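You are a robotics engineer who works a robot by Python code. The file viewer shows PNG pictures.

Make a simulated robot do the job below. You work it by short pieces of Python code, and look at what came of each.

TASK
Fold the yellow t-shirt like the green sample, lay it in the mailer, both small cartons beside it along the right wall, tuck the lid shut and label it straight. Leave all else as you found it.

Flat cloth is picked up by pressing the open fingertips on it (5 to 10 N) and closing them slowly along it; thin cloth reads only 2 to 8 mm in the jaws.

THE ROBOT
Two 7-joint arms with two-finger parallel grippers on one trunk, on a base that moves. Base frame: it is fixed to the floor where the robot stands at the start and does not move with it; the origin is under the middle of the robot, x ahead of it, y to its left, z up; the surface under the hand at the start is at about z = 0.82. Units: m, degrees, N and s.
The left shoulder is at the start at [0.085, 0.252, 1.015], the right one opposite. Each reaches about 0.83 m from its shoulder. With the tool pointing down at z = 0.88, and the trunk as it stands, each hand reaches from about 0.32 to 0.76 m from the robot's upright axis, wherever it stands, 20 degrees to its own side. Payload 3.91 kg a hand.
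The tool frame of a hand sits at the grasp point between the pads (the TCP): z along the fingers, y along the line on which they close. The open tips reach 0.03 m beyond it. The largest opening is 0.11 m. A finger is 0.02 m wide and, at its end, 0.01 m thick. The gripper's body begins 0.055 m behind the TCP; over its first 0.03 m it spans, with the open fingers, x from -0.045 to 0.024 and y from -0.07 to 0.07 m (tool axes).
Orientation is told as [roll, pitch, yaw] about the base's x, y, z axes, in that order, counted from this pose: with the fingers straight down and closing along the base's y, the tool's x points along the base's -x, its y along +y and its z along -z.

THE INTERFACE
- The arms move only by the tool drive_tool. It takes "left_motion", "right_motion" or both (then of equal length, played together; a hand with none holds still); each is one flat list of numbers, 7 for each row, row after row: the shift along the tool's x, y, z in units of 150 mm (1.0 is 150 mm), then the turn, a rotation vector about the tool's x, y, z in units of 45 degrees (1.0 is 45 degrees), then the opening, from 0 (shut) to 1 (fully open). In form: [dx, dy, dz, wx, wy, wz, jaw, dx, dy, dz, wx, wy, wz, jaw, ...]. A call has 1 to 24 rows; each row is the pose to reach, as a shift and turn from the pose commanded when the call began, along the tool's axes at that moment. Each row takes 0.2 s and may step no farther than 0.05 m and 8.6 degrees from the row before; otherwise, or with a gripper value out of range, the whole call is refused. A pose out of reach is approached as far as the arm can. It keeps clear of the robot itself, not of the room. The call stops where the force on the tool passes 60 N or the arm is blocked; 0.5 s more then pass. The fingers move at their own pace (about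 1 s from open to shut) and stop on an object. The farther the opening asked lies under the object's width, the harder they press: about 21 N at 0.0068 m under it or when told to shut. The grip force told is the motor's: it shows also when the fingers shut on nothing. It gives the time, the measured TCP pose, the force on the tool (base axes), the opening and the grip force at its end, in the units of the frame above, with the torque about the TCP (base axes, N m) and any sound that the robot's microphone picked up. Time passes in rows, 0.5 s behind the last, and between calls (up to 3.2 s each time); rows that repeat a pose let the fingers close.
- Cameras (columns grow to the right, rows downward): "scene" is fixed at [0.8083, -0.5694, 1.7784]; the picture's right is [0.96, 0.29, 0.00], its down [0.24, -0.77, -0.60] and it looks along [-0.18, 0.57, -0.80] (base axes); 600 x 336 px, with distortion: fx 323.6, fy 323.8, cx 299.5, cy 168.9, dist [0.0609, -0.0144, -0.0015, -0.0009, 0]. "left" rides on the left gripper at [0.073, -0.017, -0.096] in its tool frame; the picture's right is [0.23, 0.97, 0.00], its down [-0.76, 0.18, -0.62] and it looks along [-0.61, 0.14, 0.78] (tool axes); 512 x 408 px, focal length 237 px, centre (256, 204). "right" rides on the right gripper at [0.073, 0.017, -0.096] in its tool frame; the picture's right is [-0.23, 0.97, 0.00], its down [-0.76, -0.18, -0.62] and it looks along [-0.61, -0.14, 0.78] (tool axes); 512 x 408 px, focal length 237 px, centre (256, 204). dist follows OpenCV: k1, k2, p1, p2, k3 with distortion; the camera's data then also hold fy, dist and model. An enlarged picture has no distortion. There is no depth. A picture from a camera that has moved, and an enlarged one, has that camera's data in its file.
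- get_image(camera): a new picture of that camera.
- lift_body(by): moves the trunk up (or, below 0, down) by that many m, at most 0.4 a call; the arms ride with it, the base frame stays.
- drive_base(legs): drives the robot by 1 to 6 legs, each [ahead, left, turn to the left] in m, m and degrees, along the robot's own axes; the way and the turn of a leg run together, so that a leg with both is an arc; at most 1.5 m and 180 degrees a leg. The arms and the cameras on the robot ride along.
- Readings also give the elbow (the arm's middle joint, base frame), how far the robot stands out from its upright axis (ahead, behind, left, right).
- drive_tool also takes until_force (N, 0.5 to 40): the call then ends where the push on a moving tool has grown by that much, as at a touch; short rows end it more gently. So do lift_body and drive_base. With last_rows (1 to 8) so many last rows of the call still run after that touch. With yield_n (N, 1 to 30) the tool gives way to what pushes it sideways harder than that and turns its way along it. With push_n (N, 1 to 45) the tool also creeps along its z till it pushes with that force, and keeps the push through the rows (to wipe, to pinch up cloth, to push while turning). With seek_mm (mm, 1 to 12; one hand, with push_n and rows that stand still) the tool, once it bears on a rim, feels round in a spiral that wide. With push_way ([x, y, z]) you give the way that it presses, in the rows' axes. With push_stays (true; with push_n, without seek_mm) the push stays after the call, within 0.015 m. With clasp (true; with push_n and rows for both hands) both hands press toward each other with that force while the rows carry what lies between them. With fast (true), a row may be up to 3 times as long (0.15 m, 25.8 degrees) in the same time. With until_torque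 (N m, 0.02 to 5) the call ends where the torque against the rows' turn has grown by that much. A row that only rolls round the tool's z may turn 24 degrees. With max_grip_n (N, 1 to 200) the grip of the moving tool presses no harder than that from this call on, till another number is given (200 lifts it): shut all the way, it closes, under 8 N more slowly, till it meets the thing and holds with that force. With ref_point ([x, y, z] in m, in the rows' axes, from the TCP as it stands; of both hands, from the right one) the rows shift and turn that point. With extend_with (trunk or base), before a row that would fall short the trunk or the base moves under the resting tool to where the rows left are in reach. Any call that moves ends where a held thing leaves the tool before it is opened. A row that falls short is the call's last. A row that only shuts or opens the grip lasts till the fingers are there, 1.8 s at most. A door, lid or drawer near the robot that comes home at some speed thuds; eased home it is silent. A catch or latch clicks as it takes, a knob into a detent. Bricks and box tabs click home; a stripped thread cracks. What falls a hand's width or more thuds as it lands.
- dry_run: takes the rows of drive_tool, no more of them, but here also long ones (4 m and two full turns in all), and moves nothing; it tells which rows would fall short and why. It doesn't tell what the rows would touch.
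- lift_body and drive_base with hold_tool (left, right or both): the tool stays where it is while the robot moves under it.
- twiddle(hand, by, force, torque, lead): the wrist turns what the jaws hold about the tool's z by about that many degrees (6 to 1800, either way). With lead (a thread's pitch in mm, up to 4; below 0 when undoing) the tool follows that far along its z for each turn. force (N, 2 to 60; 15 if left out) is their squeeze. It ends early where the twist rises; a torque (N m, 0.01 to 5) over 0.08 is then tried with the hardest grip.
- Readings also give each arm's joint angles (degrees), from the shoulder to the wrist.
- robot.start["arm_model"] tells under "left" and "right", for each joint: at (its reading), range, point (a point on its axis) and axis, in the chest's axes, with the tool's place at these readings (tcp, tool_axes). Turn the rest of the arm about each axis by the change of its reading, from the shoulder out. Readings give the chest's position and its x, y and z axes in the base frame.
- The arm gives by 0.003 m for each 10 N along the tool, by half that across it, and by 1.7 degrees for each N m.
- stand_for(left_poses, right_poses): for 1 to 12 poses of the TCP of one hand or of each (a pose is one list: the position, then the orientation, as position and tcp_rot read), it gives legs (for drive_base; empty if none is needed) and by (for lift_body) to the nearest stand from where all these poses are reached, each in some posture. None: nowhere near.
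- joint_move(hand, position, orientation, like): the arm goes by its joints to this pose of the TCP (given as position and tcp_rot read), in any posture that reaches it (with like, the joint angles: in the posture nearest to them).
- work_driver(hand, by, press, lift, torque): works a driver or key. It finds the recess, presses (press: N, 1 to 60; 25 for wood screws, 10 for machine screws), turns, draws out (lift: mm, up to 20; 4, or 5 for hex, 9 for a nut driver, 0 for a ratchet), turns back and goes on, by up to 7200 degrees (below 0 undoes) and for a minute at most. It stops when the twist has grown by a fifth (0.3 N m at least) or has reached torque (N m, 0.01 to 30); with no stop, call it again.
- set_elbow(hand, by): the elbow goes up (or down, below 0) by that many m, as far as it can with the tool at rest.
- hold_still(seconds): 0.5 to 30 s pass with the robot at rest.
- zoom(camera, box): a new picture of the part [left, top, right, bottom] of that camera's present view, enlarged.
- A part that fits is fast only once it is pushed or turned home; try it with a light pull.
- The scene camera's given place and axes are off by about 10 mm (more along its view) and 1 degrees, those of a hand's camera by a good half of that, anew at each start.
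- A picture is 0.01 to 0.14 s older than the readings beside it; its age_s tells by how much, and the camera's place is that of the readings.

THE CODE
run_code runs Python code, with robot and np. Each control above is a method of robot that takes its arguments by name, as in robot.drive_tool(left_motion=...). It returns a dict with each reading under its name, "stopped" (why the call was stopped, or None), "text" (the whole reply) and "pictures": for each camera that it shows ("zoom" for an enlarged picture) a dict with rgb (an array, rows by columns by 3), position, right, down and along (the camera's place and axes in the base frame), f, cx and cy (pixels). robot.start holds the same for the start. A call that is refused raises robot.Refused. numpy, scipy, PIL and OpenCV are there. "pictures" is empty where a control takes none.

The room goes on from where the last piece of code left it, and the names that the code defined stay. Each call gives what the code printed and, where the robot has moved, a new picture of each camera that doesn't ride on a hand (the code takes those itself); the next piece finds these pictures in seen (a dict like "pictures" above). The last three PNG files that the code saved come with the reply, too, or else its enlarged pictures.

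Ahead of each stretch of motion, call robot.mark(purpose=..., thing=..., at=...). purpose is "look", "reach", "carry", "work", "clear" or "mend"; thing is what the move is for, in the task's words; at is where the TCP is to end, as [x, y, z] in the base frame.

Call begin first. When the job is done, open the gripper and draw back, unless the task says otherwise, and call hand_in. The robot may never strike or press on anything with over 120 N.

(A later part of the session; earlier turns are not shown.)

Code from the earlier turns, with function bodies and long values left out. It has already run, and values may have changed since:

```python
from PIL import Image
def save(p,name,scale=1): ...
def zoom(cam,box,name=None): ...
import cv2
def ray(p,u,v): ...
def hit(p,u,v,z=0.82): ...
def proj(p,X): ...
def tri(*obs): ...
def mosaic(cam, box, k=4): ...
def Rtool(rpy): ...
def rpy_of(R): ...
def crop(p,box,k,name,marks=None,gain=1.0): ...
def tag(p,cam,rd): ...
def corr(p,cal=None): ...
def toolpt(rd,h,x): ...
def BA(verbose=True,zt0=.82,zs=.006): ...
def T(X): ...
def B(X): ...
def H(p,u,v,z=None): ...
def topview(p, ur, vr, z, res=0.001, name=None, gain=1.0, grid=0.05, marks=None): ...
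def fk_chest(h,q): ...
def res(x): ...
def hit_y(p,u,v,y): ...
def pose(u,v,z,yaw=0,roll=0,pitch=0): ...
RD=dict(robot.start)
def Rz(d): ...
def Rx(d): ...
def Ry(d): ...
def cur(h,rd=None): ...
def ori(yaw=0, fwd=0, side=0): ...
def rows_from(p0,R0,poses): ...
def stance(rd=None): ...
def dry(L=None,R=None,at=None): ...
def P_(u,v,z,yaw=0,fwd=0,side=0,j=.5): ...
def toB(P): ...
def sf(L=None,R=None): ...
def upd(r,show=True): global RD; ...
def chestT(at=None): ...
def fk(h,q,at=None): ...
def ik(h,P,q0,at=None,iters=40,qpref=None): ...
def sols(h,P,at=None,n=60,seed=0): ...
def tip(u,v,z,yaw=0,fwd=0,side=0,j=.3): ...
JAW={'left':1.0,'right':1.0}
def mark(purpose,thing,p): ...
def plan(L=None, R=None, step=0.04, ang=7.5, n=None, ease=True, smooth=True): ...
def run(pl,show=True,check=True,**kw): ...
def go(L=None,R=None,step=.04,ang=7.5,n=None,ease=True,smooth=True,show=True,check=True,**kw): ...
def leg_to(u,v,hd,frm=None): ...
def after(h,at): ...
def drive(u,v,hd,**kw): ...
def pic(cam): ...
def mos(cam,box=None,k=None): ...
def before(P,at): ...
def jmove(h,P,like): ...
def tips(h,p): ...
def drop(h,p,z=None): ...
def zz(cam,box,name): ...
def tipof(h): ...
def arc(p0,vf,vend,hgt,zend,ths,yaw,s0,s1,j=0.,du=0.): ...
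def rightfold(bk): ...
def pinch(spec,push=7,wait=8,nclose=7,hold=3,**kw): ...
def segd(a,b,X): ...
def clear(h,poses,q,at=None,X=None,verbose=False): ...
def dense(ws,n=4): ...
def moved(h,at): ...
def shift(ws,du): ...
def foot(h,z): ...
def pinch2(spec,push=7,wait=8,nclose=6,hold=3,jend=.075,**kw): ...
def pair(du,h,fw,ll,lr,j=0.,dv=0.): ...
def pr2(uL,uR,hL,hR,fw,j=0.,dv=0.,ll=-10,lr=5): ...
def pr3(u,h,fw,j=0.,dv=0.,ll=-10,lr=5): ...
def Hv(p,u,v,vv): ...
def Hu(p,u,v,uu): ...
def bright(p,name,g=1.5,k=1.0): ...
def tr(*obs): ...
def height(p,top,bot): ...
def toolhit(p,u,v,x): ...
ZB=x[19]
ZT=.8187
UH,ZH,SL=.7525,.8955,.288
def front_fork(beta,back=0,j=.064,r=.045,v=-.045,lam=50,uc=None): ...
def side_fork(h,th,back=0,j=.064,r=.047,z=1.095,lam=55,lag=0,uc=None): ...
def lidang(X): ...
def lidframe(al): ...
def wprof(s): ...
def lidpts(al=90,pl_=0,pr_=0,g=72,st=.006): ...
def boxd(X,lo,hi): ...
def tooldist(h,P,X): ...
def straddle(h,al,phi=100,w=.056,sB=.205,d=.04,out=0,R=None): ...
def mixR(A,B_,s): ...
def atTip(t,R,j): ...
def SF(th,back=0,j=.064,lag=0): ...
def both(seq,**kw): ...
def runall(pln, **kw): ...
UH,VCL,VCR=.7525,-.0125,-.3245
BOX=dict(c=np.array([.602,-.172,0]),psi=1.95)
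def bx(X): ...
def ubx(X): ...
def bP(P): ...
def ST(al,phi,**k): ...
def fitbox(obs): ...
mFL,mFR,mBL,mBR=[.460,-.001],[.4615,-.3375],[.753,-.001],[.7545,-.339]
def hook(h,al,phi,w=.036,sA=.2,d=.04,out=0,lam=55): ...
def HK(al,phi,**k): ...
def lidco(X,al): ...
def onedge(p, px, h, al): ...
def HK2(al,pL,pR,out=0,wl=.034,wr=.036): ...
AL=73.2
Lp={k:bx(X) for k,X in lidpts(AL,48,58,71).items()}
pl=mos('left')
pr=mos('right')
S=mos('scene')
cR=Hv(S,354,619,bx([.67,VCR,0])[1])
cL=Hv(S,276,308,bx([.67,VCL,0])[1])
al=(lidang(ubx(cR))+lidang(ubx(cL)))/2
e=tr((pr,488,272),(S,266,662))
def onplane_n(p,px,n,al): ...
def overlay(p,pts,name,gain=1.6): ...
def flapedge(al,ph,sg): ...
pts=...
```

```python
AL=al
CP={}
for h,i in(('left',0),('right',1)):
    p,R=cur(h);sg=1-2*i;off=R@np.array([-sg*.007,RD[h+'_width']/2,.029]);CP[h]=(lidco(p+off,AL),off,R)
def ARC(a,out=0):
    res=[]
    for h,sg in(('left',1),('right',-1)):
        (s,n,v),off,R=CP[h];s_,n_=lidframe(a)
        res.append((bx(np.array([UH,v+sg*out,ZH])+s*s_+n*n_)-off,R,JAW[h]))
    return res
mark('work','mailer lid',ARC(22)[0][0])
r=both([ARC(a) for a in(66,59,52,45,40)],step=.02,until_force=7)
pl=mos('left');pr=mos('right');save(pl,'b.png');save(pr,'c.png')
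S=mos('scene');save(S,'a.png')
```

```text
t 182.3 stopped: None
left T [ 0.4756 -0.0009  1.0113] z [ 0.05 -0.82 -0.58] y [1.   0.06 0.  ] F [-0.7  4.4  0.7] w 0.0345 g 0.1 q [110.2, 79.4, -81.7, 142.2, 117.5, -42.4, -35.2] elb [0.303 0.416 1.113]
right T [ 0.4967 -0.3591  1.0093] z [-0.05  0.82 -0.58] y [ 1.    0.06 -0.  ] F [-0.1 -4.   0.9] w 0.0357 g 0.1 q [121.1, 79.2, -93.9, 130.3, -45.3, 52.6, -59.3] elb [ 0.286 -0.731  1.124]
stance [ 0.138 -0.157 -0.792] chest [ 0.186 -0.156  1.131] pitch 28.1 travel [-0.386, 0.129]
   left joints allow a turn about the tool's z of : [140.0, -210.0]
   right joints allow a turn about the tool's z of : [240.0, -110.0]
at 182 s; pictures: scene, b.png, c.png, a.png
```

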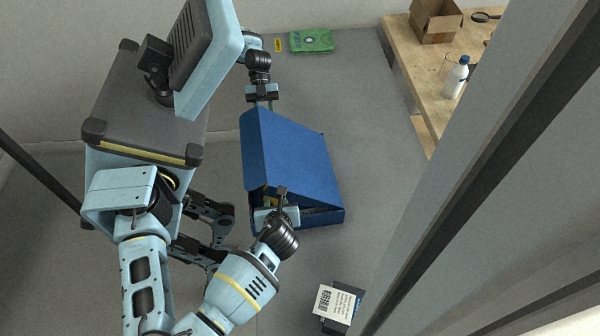

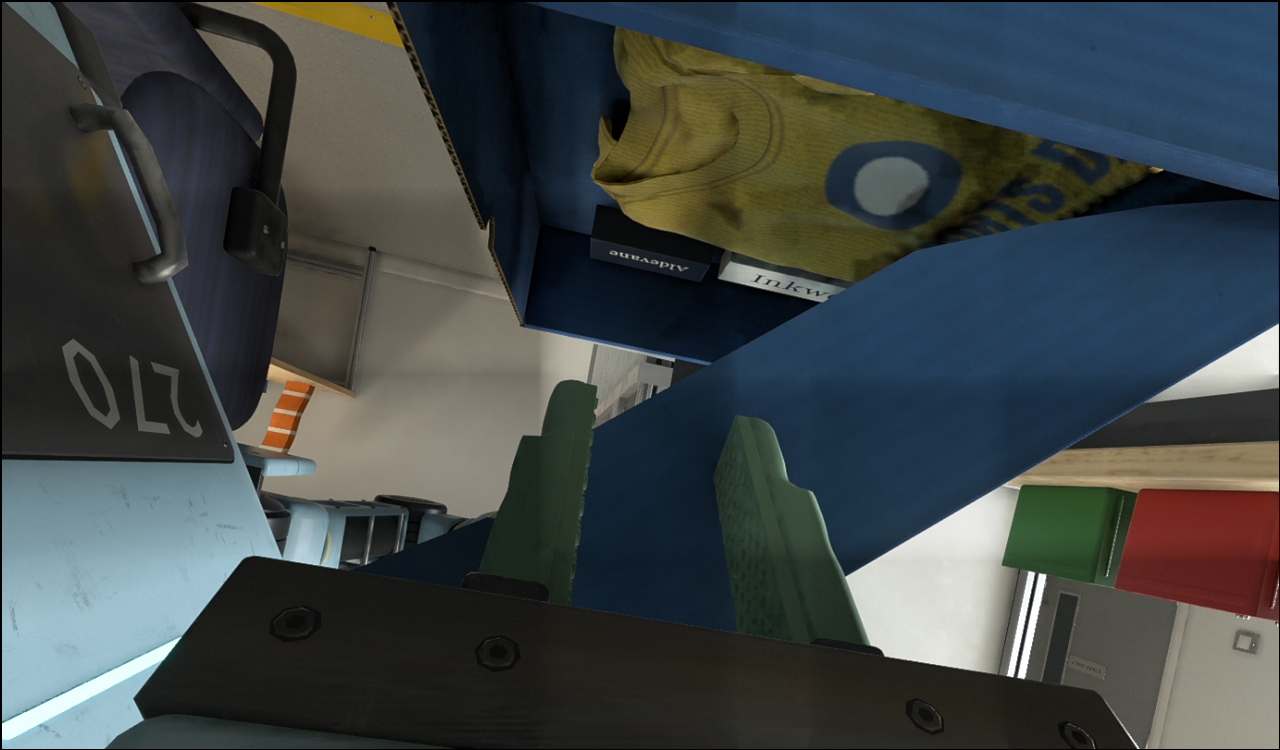

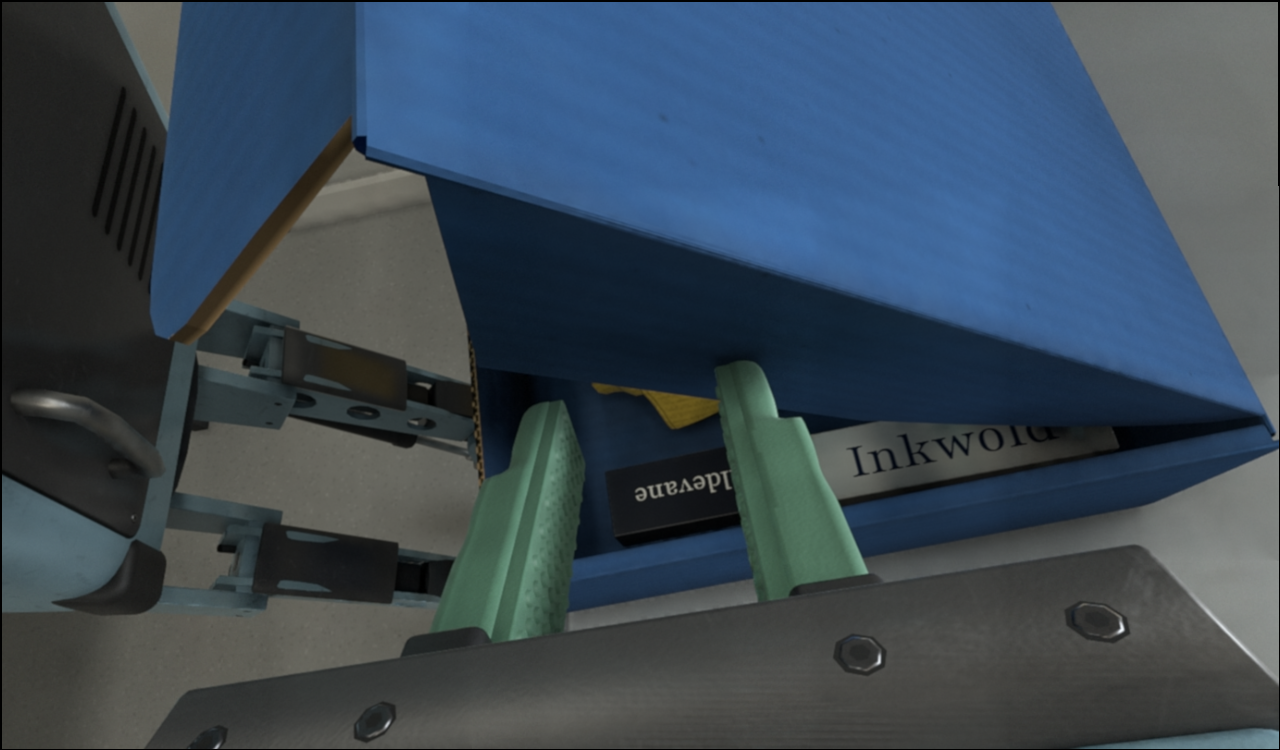

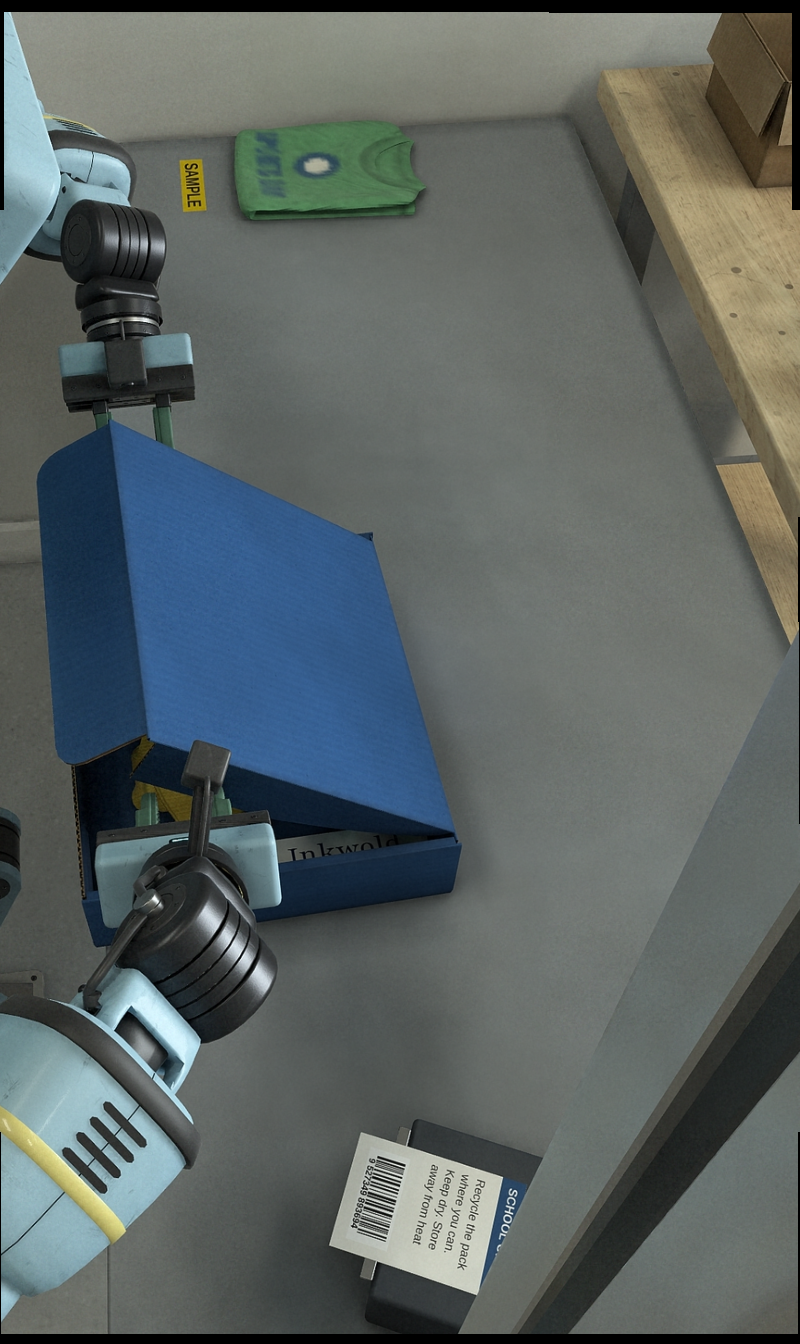

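```python
B0=dict(c=BOX['c'].copy(),psi=BOX['psi']);B1=dict(c=np.array([.607,-.172,0]),psi=0.5)
def ARC2(a,f,out=0):
    keep=dict(BOX);BOX.update(c=B0['c']+(B1['c']-B0['c'])*f,psi=B0['psi']+(B1['psi']-B0['psi'])*f)
    res=[]
    for h,sg in(('left',1),('right',-1)):
        (s,n,v),off,R=CP[h];s_,n_=lidframe(a);D=Rz((BOX['psi']-B0['psi']))
        res.append((bx(np.array([UH,v+sg*out,ZH])+s*s_+n*n_)-D@off,D@R,JAW[h]))
    BOX.update(keep);return res
r=both([ARC2(35,.15),ARC2(30,.33),ARC2(26,.5)],step=.02,until_force=6)
pl=mos('left');pr=mos('right');save(pl,'b.png');save(pr,'c.png')
S=mos('scene');save(S,'a.png')
```

```text
t 184.7 stopped: None
left T [0.4924 0.0021 0.9625] z [ 0.02 -0.82 -0.57] y [ 1.    0.03 -0.  ] F [-1.   2.6  0.1] w 0.0345 g 0.0 q [105.2, 76.9, -87.3, 136.9, 116.9, -39.5, -45.4] elb [0.315 0.412 1.101]
right T [ 0.5029 -0.3562  0.96  ] z [-0.02  0.81 -0.58] y [1.   0.03 0.  ] F [-0.4 -1.9  0.2] w 0.0354 g 0.1 q [117.9, 77.7, -100.4, 129.3, -49.3, 45.9, -63.8] elb [ 0.293 -0.729  1.117]
stance [ 0.138 -0.157 -0.792] chest [ 0.186 -0.156  1.132] pitch 28.0 travel [-0.386, 0.129]
   left joints allow a turn about the tool's z of : [130.0, -220.0]
   right joints allow a turn about the tool's z of : [250.0, -110.0]
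at 185 s; pictures: scene, b.png, c.png, a.png
```

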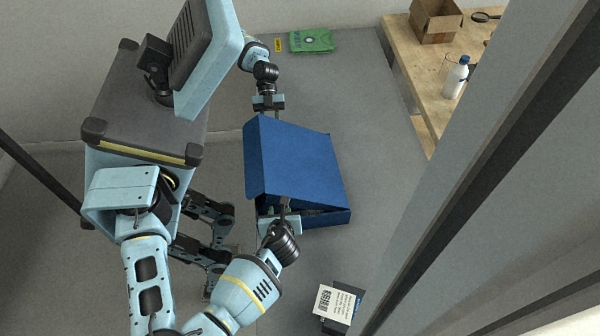

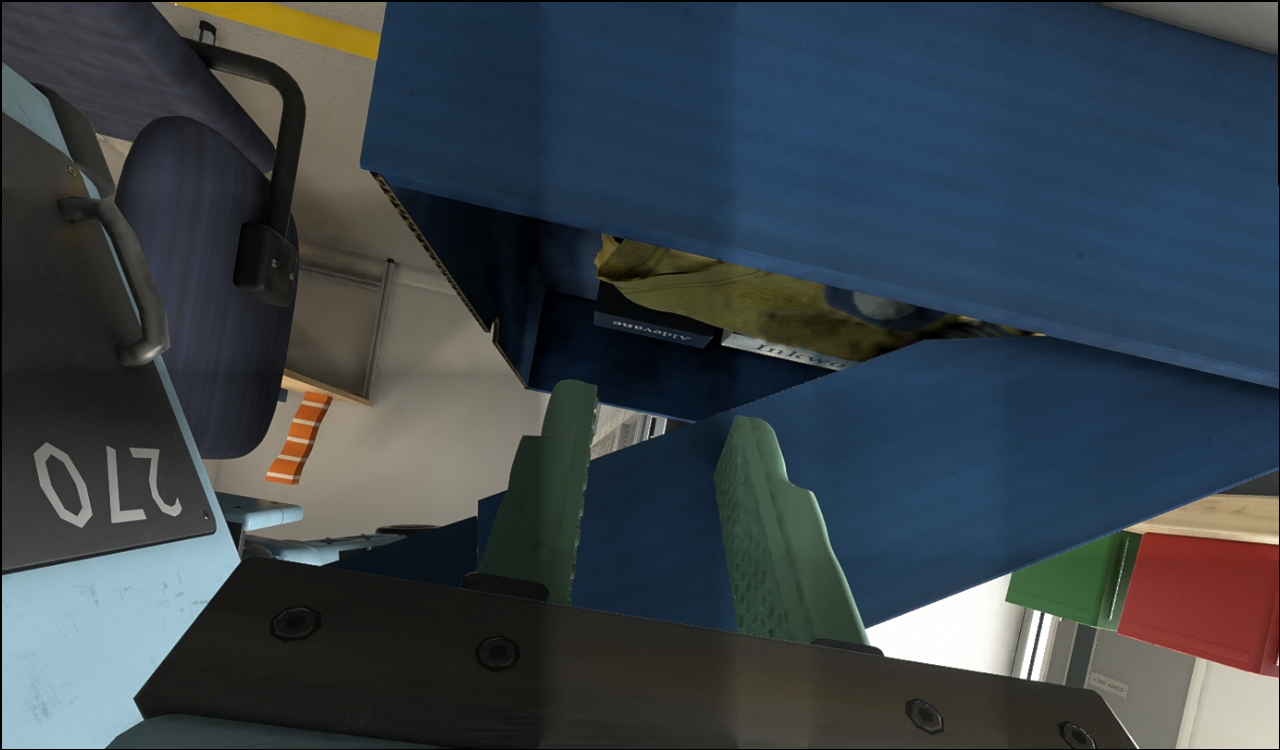

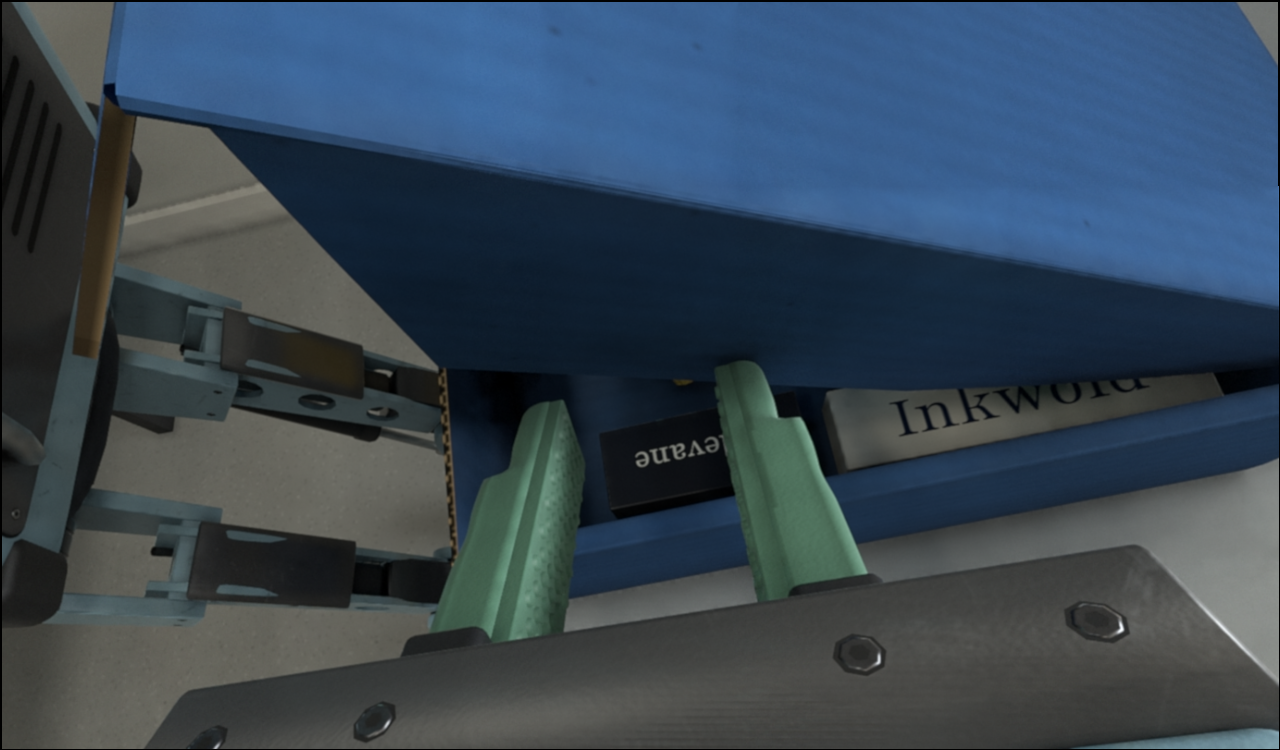

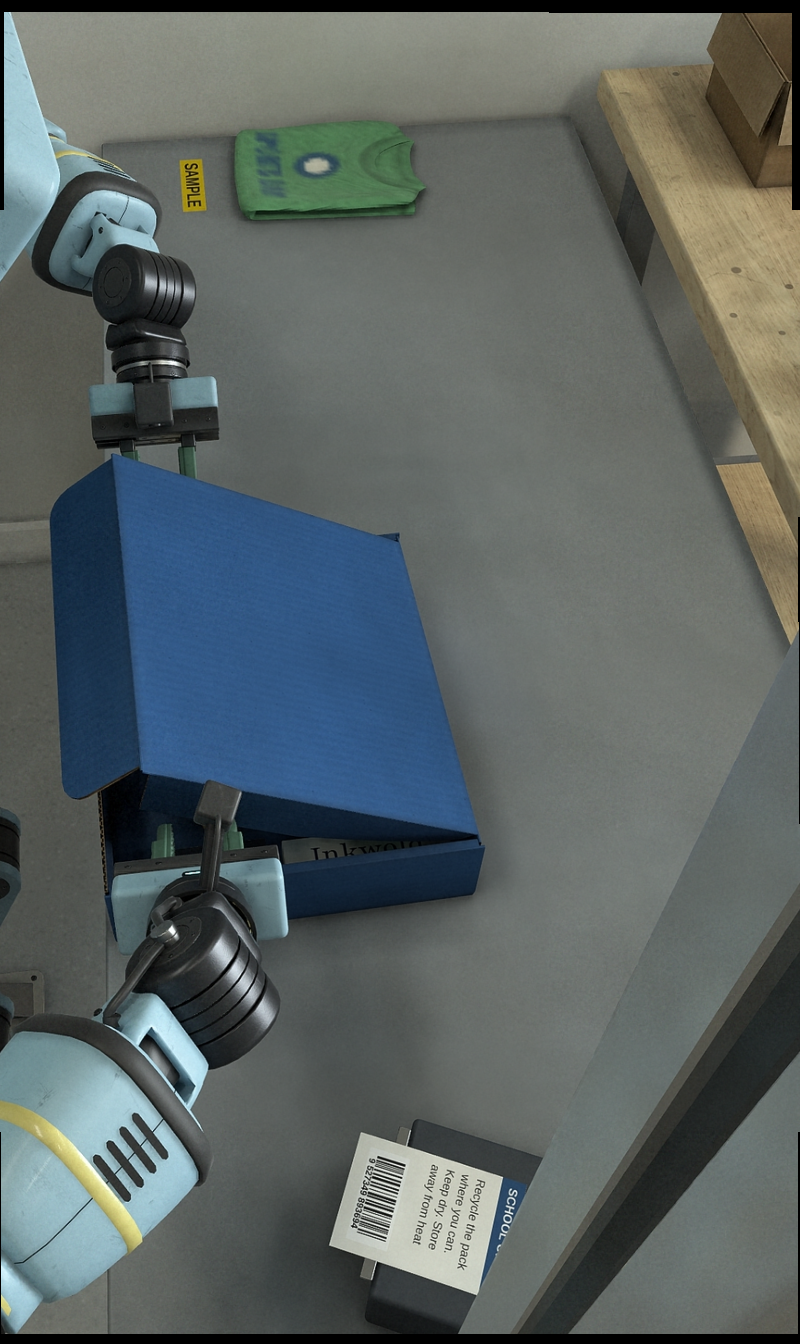

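```python
fitbox([(mBR,H(S,484,842,ZB)),(mBL,H(S,400,534,ZB)),([.4615,-.33],H(S,105,890,ZB))])
cR=Hv(S,141,771,bx([.51,VCR,0])[1]);cL=Hv(S,112,456,bx([.51,VCL,0])[1])
print(ubx(cR),ubx(cL),lidang(ubx(cR)),lidang(ubx(cL)))
e=tr((pr,110,92),(S,141,771));print(e,ubx(e[0]),lidang(ubx(e[0])),np.hypot(*(ubx(e[0])-[UH,0,ZH])[[0,2]]))
al=lidang(ubx(e[0]))
for h,i in(('left',0),('right',1)):
    p,R=cur(h);sg=1-2*i;A=p+R@np.array([-sg*.007,RD[h+'_width']/2,.029]);X=lidco(A,al);print(h,X,'phi',np.degrees(np.arctan2(X[1],sg*(X[2]-(VCL,VCR)[i])-.0015)))
f=tr((pr,88,355),(S,72,797));print('front flap',f,lidco(f[0],al))
```

```text
box [ 0.5691 -0.1778] 3.34 resid [[0.0, -0.0035], [-0.0027, 0.0003], [0.0027, 0.0032]]
[ 0.5009 -0.324   1.038 ] [ 0.5018 -0.012   1.0409] 29.5208236578105 30.11382384905321
(array([ 0.4735, -0.3424,  1.0457]), [0.0014, 0.0014]) [ 0.502  -0.3277  1.0457] 30.9444442161036 0.2920512428956226
left [ 0.1961  0.0523 -0.0132] phi 92.40872746306465
right [ 0.2021  0.0588 -0.316 ] phi 99.65183346680425
front flap (array([ 0.4207, -0.3331,  1.006 ]), [0.0015, 0.0015]) [ 0.3164  0.0608 -0.3154]
at 185 s; pictures: none, as the robot has not moved
```

```python
AL=30.5
for h,i in(('left',0),('right',1)):
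    p,R=cur(h);sg=1-2*i;off=R@np.array([-sg*.007,RD[h+'_width']/2,.029]);CP[h]=(lidco(p+off,AL),off,R)
r=both([ARC(28,-.001),ARC(23.5,-.001)],step=.012,until_force=5,show=False);print(r['stopped'],RD['left_contact_force'],RD['right_contact_force'])
up=lambda Ps,dz:[(P[0]+[0,0,dz],P[1],P[2]) for P in Ps]
mark('clear','mailer lid, side flaps',ARC(23.5,.03)[0][0])
r=both([ARC(23.5,.012),up(ARC(23.5,.03),.02)],step=.012)
pl=mos('left');pr=mos('right');save(pl,'b.png');save(pr,'c.png')
S=mos('scene');save(S,'a.png')
```

```text
None [-1.3, 1.5, -0.8] [1.2, -1.3, 1.0]
t 188.5 stopped: None
left T [0.4855 0.0314 0.958 ] z [ 0.02 -0.82 -0.58] y [ 1.    0.03 -0.  ] F [-0.1  0.  -0.9] w 0.0345 g 0.1 q [102.2, 82.6, -85.4, 136.6, 122.2, -42.1, -53.7] elb [0.283 0.421 1.105]
right T [ 0.5    -0.3851  0.9537] z [-0.02  0.81 -0.58] y [1.   0.03 0.01] F [ 0.1  0.1 -0.1] w 0.0357 g 0.0 q [115.2, 81.8, -98.6, 127.5, -46.8, 49.8, -69.7] elb [ 0.271 -0.735  1.114]
stance [ 0.138 -0.157 -0.792] chest [ 0.186 -0.156  1.132] pitch 28.0 travel [-0.386, 0.129]
   left joints allow a turn about the tool's z of : [120.0, -230.0]
   right joints allow a turn about the tool's z of : [240.0, -100.0]
at 189 s; pictures: scene, b.png, c.png, a.png
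```

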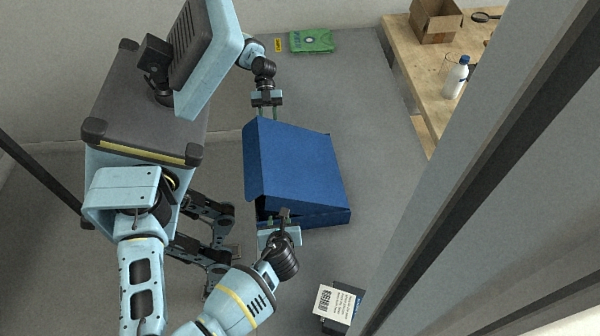

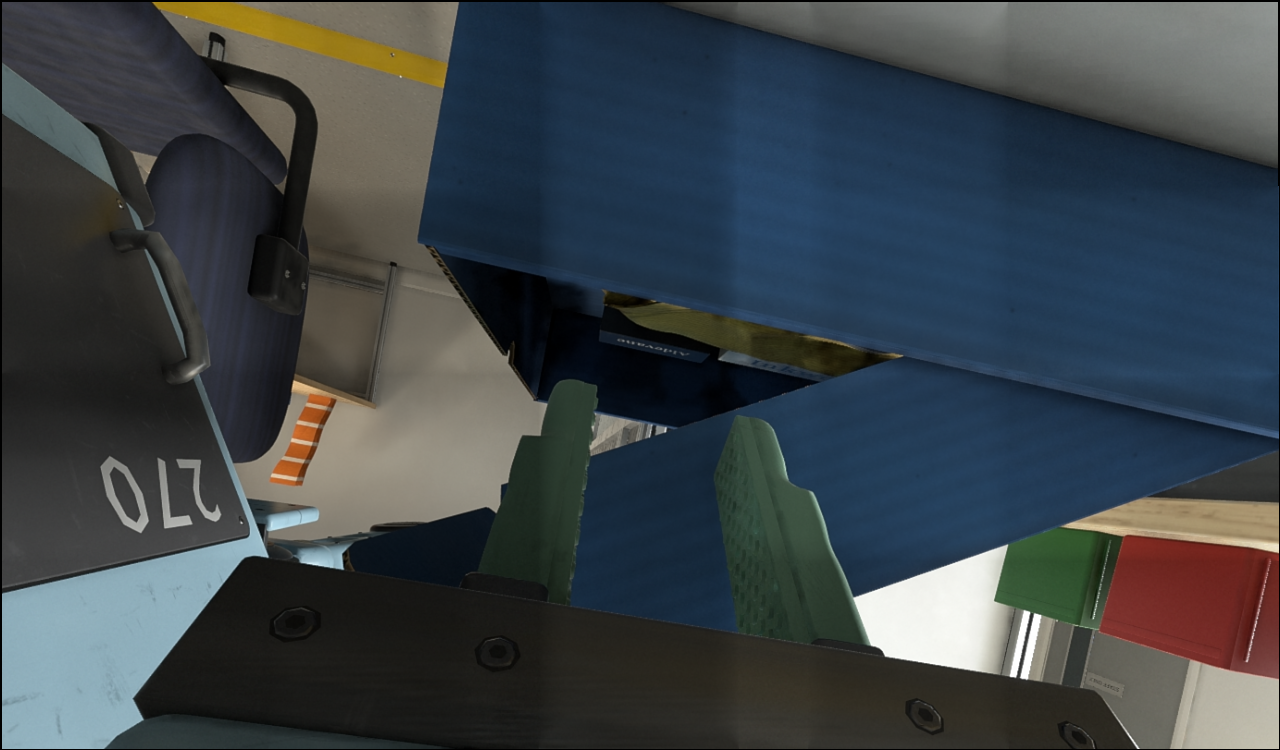

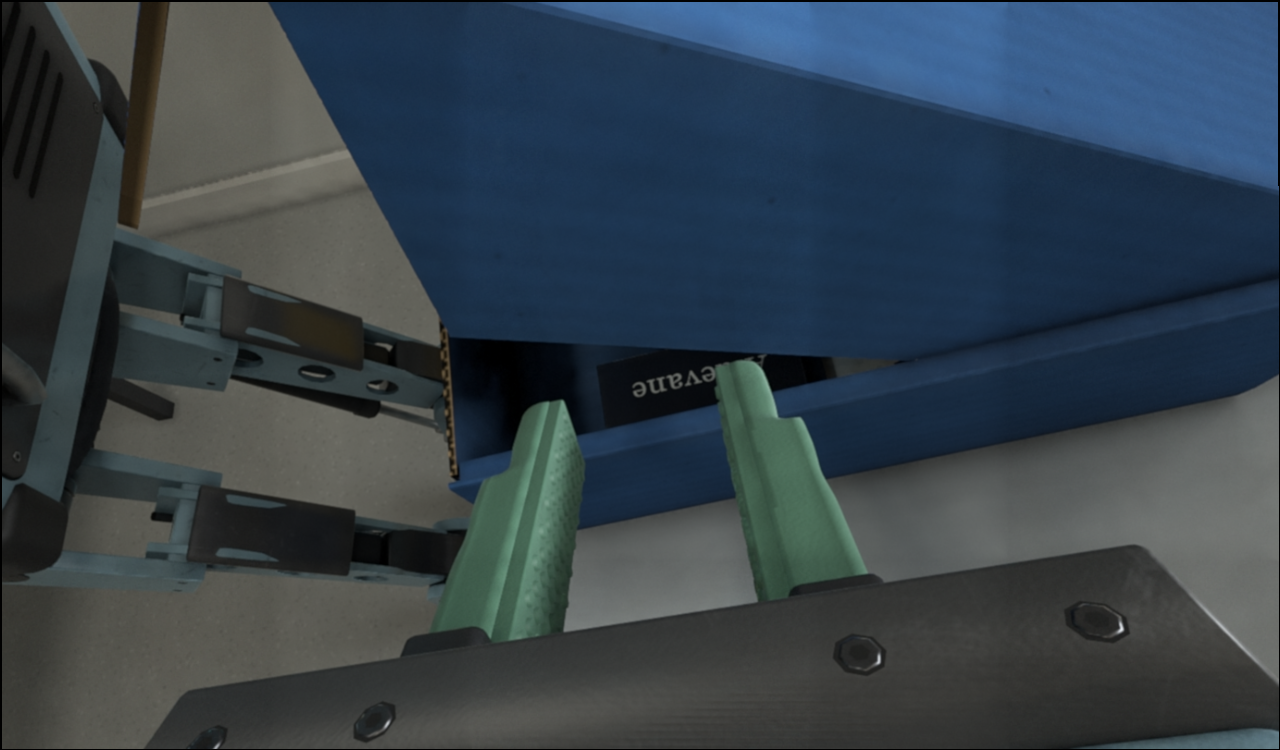

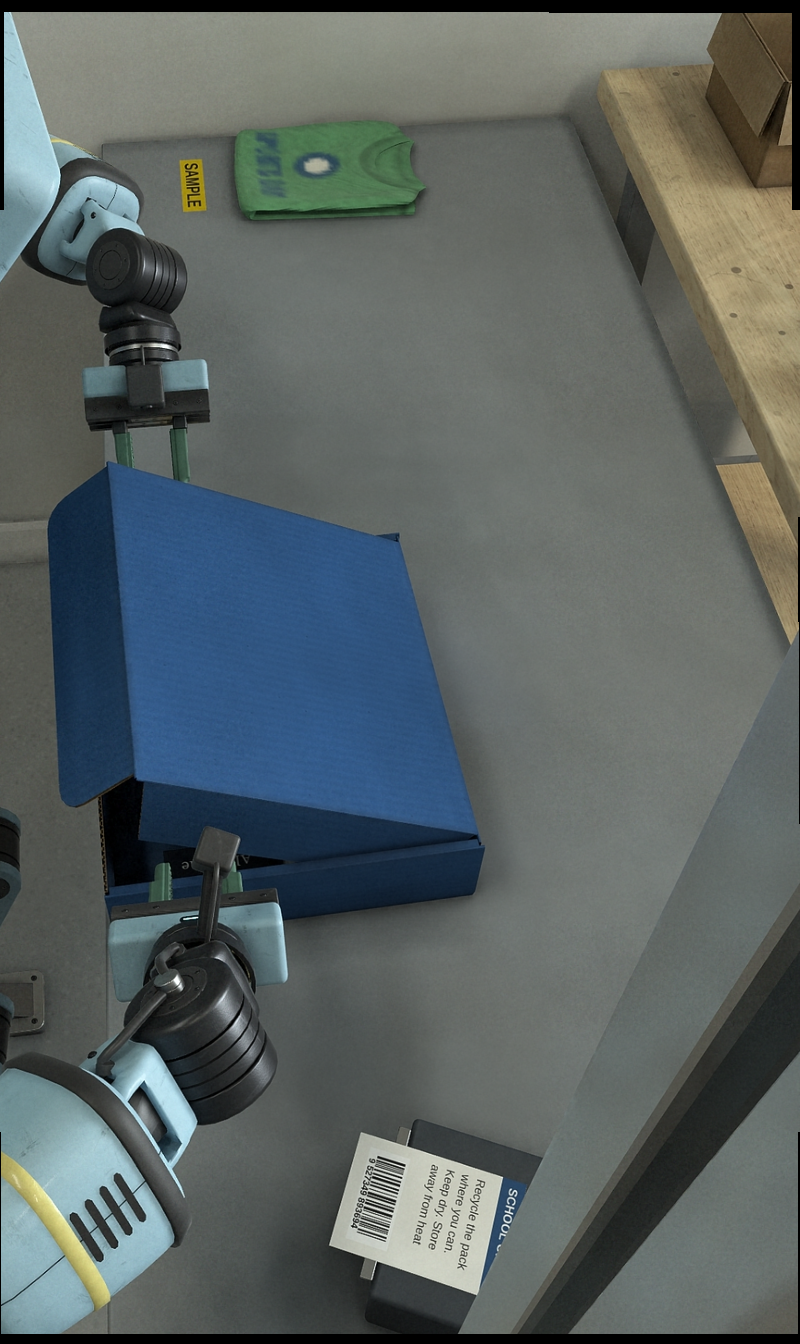

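```python
fitbox([(mBR,H(S,484,842,ZB)),(mBL,H(S,400,534,ZB)),(mFR,H(S,106,899,ZB)),(mFR,H(pr,450,487,ZB)),(mFL,H(pl,418,242,ZB))])
cR=Hv(S,135,779,bx([.50,VCR,0])[1]);cL=Hv(S,107,463,bx([.50,VCL,0])[1])
print(ubx(cR),ubx(cL),lidang(ubx(cR)),lidang(ubx(cL)))
SL=.29
B0=dict(c=BOX['c'].copy(),psi=BOX['psi']);B1=dict(c=np.array([.600,-.176,0]),psi=1.)
def withbox(f,fn):
    keep=dict(BOX);BOX.update(c=B0['c']+(B1['c']-B0['c'])*f,psi=B0['psi']+(B1['psi']-B0['psi'])*f)
    try: return fn()
    finally: BOX.update(keep)
def FS(al,g,f,w=.07,d=.042,out=0,v=-.18,bf=0,side=0):
    R=ori(-90,f,side);s_,n_=lidframe(al);ga=np.radians(g)
    fd=np.cos(ga)*s_+np.sin(ga)*n_;fn=np.sin(ga)*s_-np.cos(ga)*n_
    Bp=np.array([UH,v,ZH])+SL*s_+d*fd+(.0015+out)*fn
    return withbox(bf,lambda:bP((Bp-R@np.array([0,-w/2,.029]),R,w/.11)))
BS=withbox(1,lambda:bP(tip(.755+.009+.0065,-.16,ZB-.03,0,10,0,.85)))
print(BS[0])
for nm,P in [('pre',FS(28,67,12,out=.015)),('c',FS(28,67,12)),('m',FS(24,85,16,bf=1)),('e',FS(15,106,23,bf=1)),('e2',FS(9,104,26,bf=1))]:
    print(nm,P[0].round(3),dry(R=[P])['text'][:250])
print(dry(L=[BS])['text'][:300])
```

```text
box [ 0.5672 -0.18  ] 3.59 resid [[-0.0011, -0.0049], [-0.0054, -0.0013], [0.0013, 0.0007], [0.0055, -0.0051], [-0.0003, 0.0106]]
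[ 0.4974 -0.3243  1.0335] [ 0.4997 -0.0125  1.0365] 28.413107404373466 29.156644589870307
[ 0.7581 -0.1642  0.8948]
pre [ 0.443 -0.199  1.054] every row is in reach
c [ 0.452 -0.198  1.042] every row is in reach
m [ 0.485 -0.189  1.015] every row is in reach
e [ 0.486 -0.189  0.969] every row is in reach
e2 [ 0.48  -0.189  0.94 ] right hand would fall short: row 1 (row 1: joint 4 at its end (1 is at the shoulder); short by 0.103 m and 32.0 degrees; another posture of the arm reaches the last pose; with extend_with the robot looks for a place from which the rows are in reach)
every row is in reach
at 189 s; pictures: scene
```

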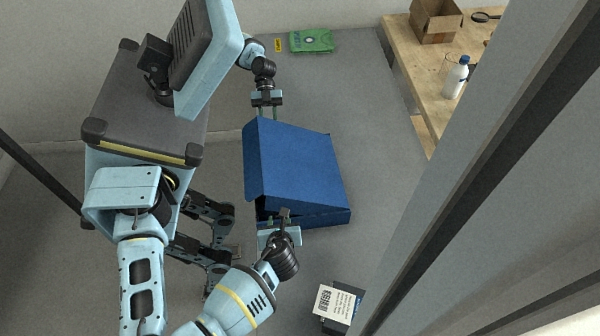

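```python
fitbox([(mBR,H(S,484,842,ZB)),(mBL,H(S,400,534,ZB)),(mFR,H(S,106,899,ZB)),(mFR,H(pr,450,487,ZB))])
B0=dict(c=BOX['c'].copy(),psi=BOX['psi'])
cR=Hv(S,135,779,bx([.50,VCR,0])[1]);cL=Hv(S,107,463,bx([.50,VCL,0])[1])
print(ubx(cR),ubx(cL),lidang(ubx(cR)),lidang(ubx(cL)),np.hypot(*(ubx(cR)-[UH,0,ZH])[[0,2]]))
AL=28.6
Lp={k:bx(X) for k,X in lidpts(AL,89,89,67).items()}
walls=bx(np.array([[u,v,z] for z in np.linspace(ZT,ZB,6) for u,v in [(u,vv) for u in np.linspace(.46,.755,40) for vv in(0,-.338)]+[(uu,v) for v in np.linspace(-.338,0,40) for uu in(.46,.755)]]))
LID=np.concatenate(list(Lp.values())+[walls])
pre=FS(AL,67,12,out=.014,v=-.175)
pL,RL=cur('left');pR,RR=cur('right')
wr=[(np.array([.505,-.385,1.03]),mixR(RR,ori(-88,0,0),.45),.45),(np.array([.50,-.315,1.088]),ori(-88,-1,3),.6),(np.array([.46,-.23,1.082]),ori(-87,8,0),.636),pre]
wl=[(np.array([.58,.05,.99]),mixR(RL,BS[1],.3),.45),(np.array([.70,-.02,1.0]),mixR(RL,BS[1],.7),.7),(np.array([.757,-.125,.965]),BS[1],.85),BS]
pln=plan(wl,wr)
for h in pln:
    print(h,len(pln[h]),[float(tooldist(h,P,LID).min().round(3)) for P in pln[h]],clear(h,pln[h],np.array(RD[h+'_joint angles']))) 
seq=[FS(AL,67,12,v=-.175),FS(26,72,14,bf=1,v=-.175),FS(22,90,17,bf=1,v=-.175),FS(17,106,21,bf=1,v=-.175),FS(9,104,26,bf=1,v=-.175)]
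d=dry(L=pln['left'],R=pln['right']);print(d['text'][:300]);d2=dry(R=pln['right'][::2]+seq);print(d2['text'][:300])
```

```text
box [ 0.5679 -0.1773] 3.04 resid [[-0.002, -0.0037], [-0.003, 0.0001], [0.0004, 0.0047], [0.0046, -0.001]]
[ 0.4977 -0.3244  1.0279] [ 0.4971 -0.0123  1.033 ] 27.4658264022719 28.296070722760014 0.2871339367793053
left 17 [0.03, 0.034, 0.034, 0.032, 0.03, 0.029, 0.027, 0.036, 0.047, 0.056, 0.063, 0.066, 0.063, 0.057, 0.044, 0.033, 0.021] (array([117.7875,   3.4655, -97.7165,  61.5468,  84.6816, -78.1659,  61.2553]), {'lid': np.float64(0.007), 'elbow_v': np.float64(0.421), 'elbow_z': np.float64(1.107), 'err': np.float64(0.0), 'margin': 8})
right 17 [0.018, 0.019, 0.021, 0.023, 0.025, 0.021, 0.012, 0.014, 0.019, 0.024, 0.023, 0.023, 0.027, 0.03, 0.028, 0.019, 0.013] (array([151.2828,  18.175 , -92.2996, 130.8282, -71.9255,  79.5349,  16.843 ]), {'lid': np.float64(0.025), 'elbow_v': np.float64(-0.488), 'elbow_z': np.float64(1.118), 'err': np.float64(0.0), 'margin': 13})
every row is in reach
every row is in reach
at 189 s; pictures: scene
```

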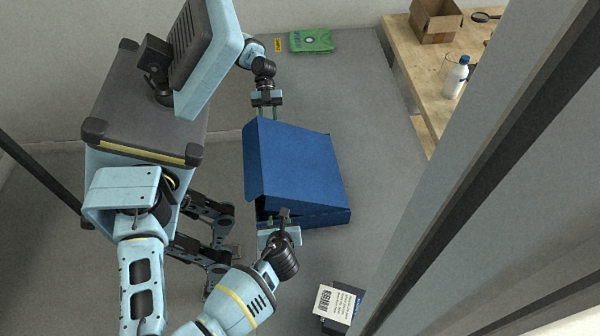

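```python
mark('reach','mailer lid, front flap',pre[0])
r=run(pln)
pl=mos('left');pr=mos('right',[0,0,512,330]);save(pl,'b.png');save(pr,'c.png')
S=mos('scene');save(S,'a.png')
```

```text
t 192.4 stopped: None
left T [ 0.7574 -0.1663  0.8964] z [ 0.18 -0.   -0.98] y [-0.01  1.   -0.01] F [ 0.2 -0.1 -0.4] w 0.0922 g 0.0 q [119.3, 3.4, -99.6, 62.0, 86.8, -76.9, 61.4] elb [0.542 0.08  1.122]
right T [ 0.4452 -0.1898  1.0555] z [ 0.2   0.01 -0.98] y [0.98 0.05 0.2 ] F [0.3 0.1 0.3] w 0.0687 g 0.1 q [149.8, 18.3, -90.8, 130.5, -72.1, 81.1, 16.8] elb [ 0.476 -0.489  1.291]
stance [ 0.138 -0.157 -0.792] chest [ 0.186 -0.156  1.13 ] pitch 28.2 travel [-0.386, 0.129]
   left joints allow a turn about the tool's z of : [230.0, -110.0]
   right joints allow a turn about the tool's z of : [110.0, -80.0]
at 192 s; pictures: scene, b.png, c.png, a.png
```

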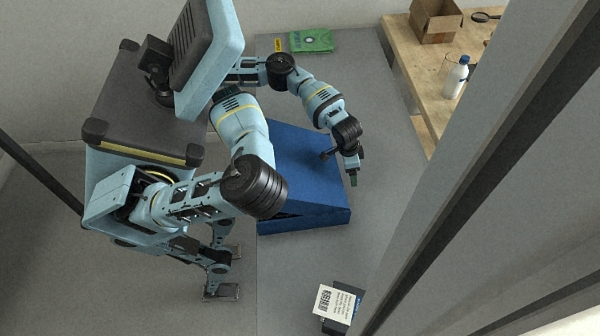

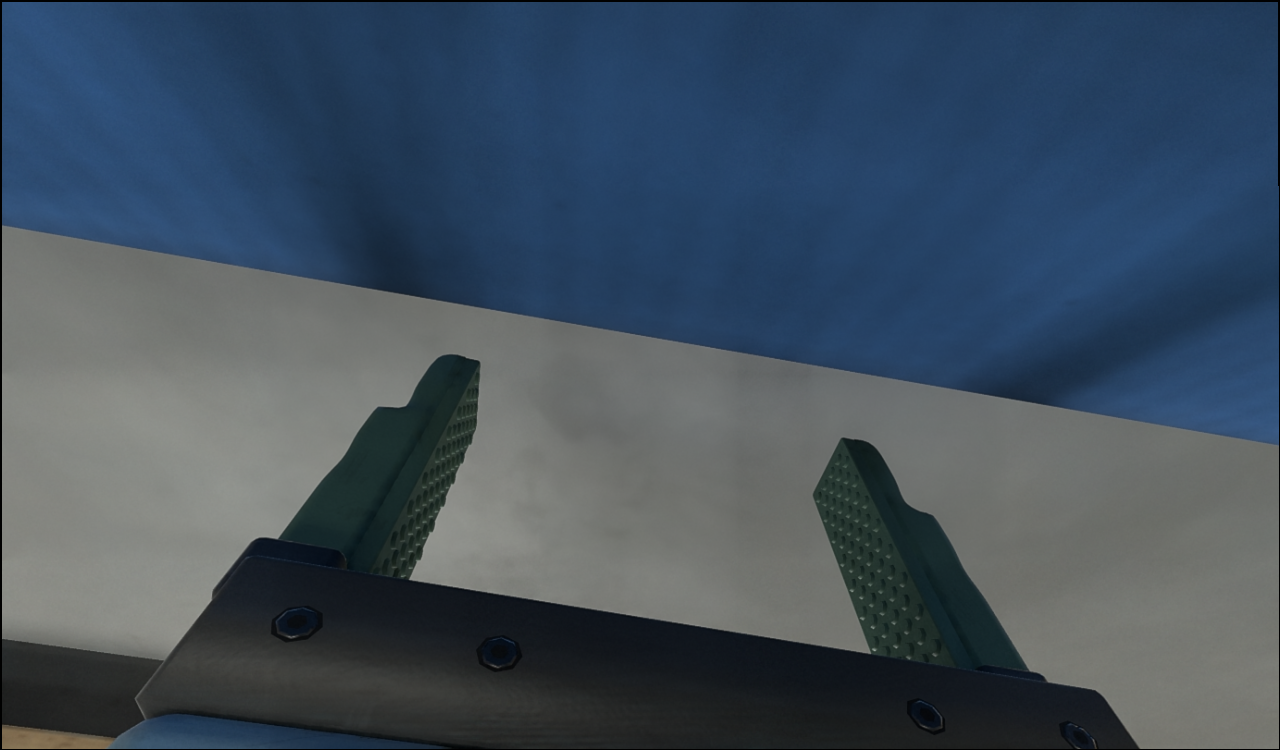

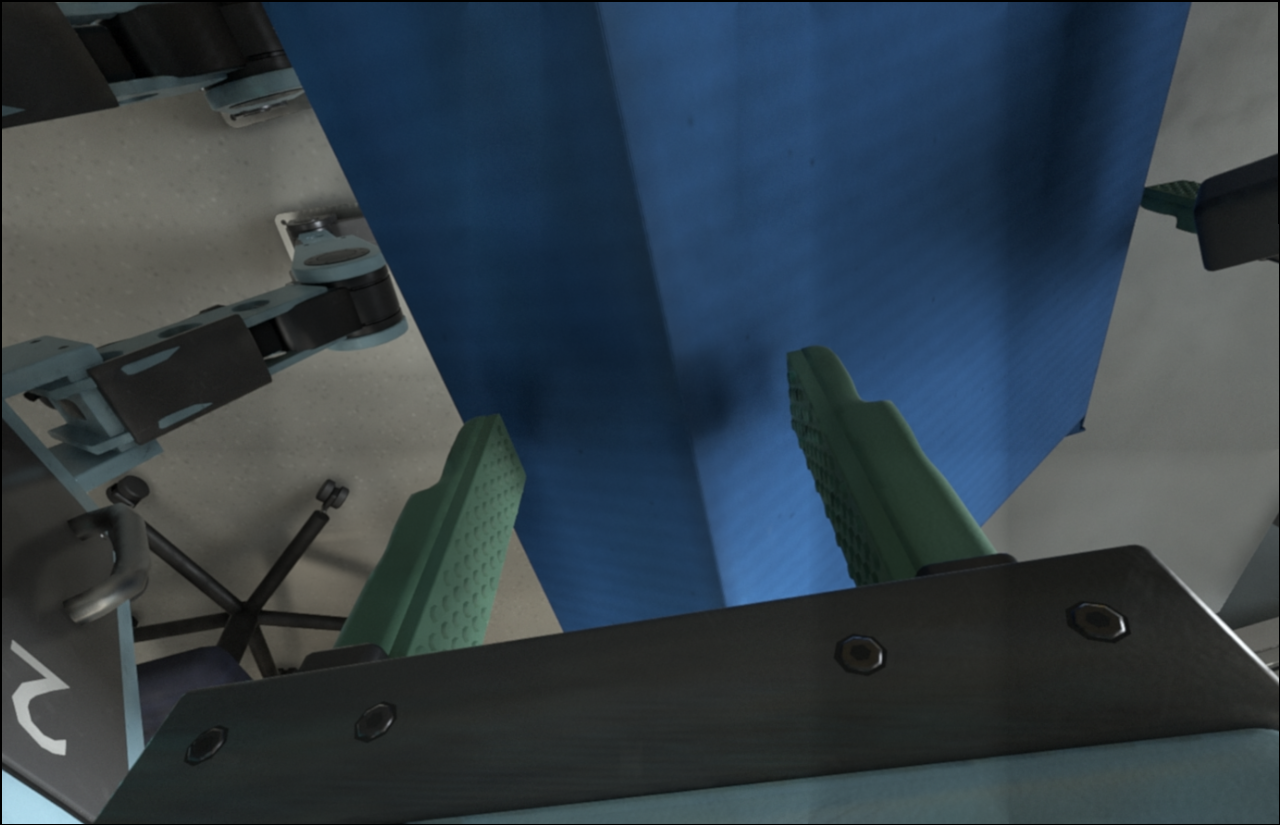

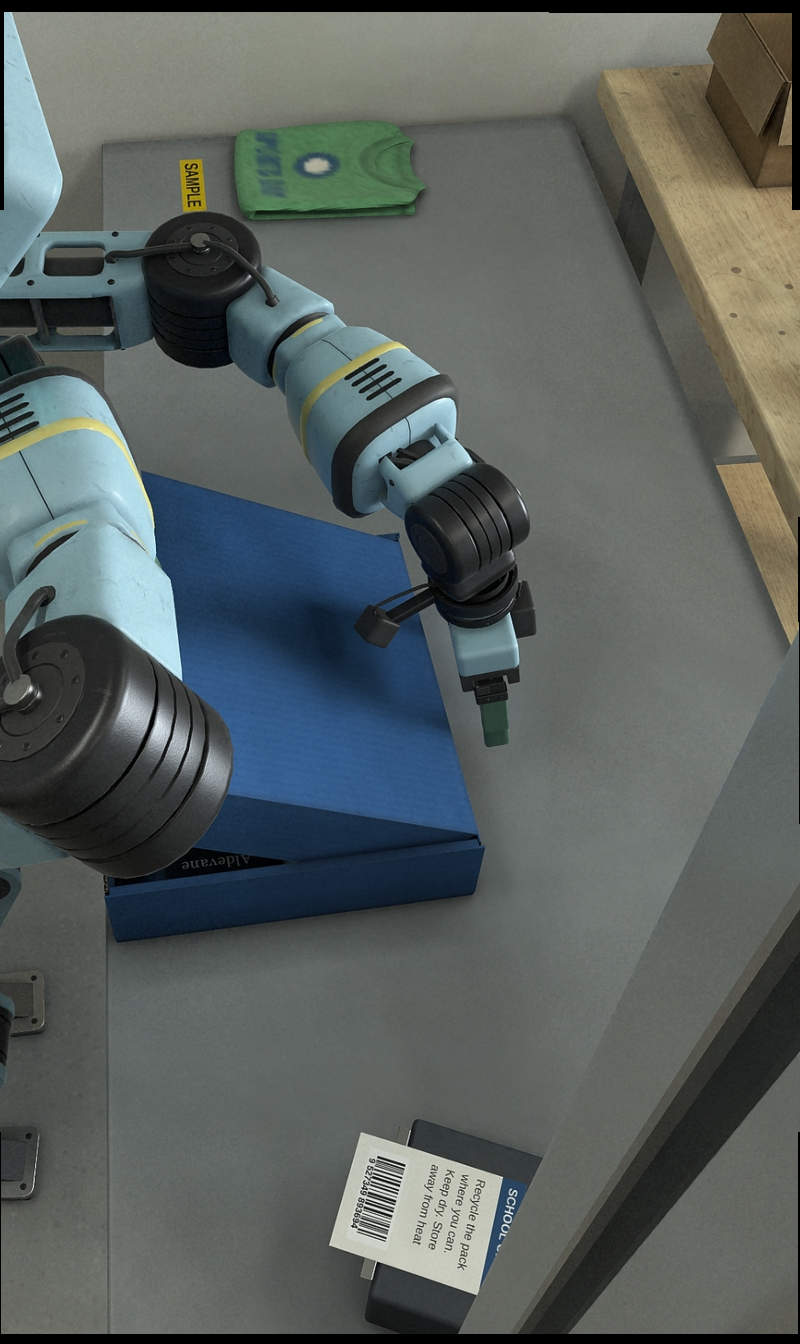

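```python
def ray_box(p,px):
    o,d=ray(corr(p),*px);return ubx(T(o)),Rz(-BOX['psi'])@T(d)
def on_circle(p,px,c,r):
    o,d=ray_box(p,px);t=np.linspace(.03,.4,7400);X=o+t[:,None]*d;q=np.hypot(X[:,0]-c[0],X[:,2]-c[1])-r
    return [X[i] for i in np.where(q[:-1]*q[1:]<0)[0]]
for px in[(640,200),(700,480)]: print('crease',[(X.round(4),round(lidang(X),1)) for X in on_circle(pr,px,(UH,ZH),.291)])
V0=-.175
seq=[FS(28,67,12,v=V0),FS(26.5,78,13.5,v=V0),FS(23,81,16,bf=1,v=V0),FS(21,93,18,bf=1,v=V0),FS(19,105,20,bf=1,v=V0)]
mark('work','mailer lid, front flap',seq[-1][0])
r=go(R=seq,step=.015,until_force=12)
pl=mos('left');pr=mos('right',[0,0,512,330]);save(pl,'b.png');save(pr,'c.png')
S=mos('scene');save(S,'a.png')
```

```text
crease [(array([ 0.4986, -0.1253,  1.0376]), np.float64(29.2))]
crease [(array([ 0.4987, -0.1886,  1.0379]), np.float64(29.3))]
t 196.2 stopped: None
left T [ 0.7574 -0.1657  0.8968] z [ 0.18 -0.01 -0.98] y [-0.02  1.   -0.01] F [ 2.6 -0.4  0.4] w 0.0922 g 0.6 q [119.2, 3.5, -99.6, 62.0, 86.7, -76.7, 61.5] elb [0.541 0.081 1.123]
right T [ 0.489  -0.1838  0.9882] z [ 0.34 -0.   -0.94] y [0.94 0.01 0.34] F [-4.4  0.5  2.8] w 0.0696 g 1.9 q [144.9, 14.5, -102.3, 130.9, -91.8, 77.3, 24.3] elb [ 0.496 -0.468  1.265]
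stance [ 0.138 -0.157 -0.792] chest [ 0.186 -0.156  1.131] pitch 28.1 travel [-0.386, 0.129]
   right joints allow a turn about the tool's z of : [150.0, -190.0]
at 196 s; pictures: scene, b.png, c.png, a.png
```

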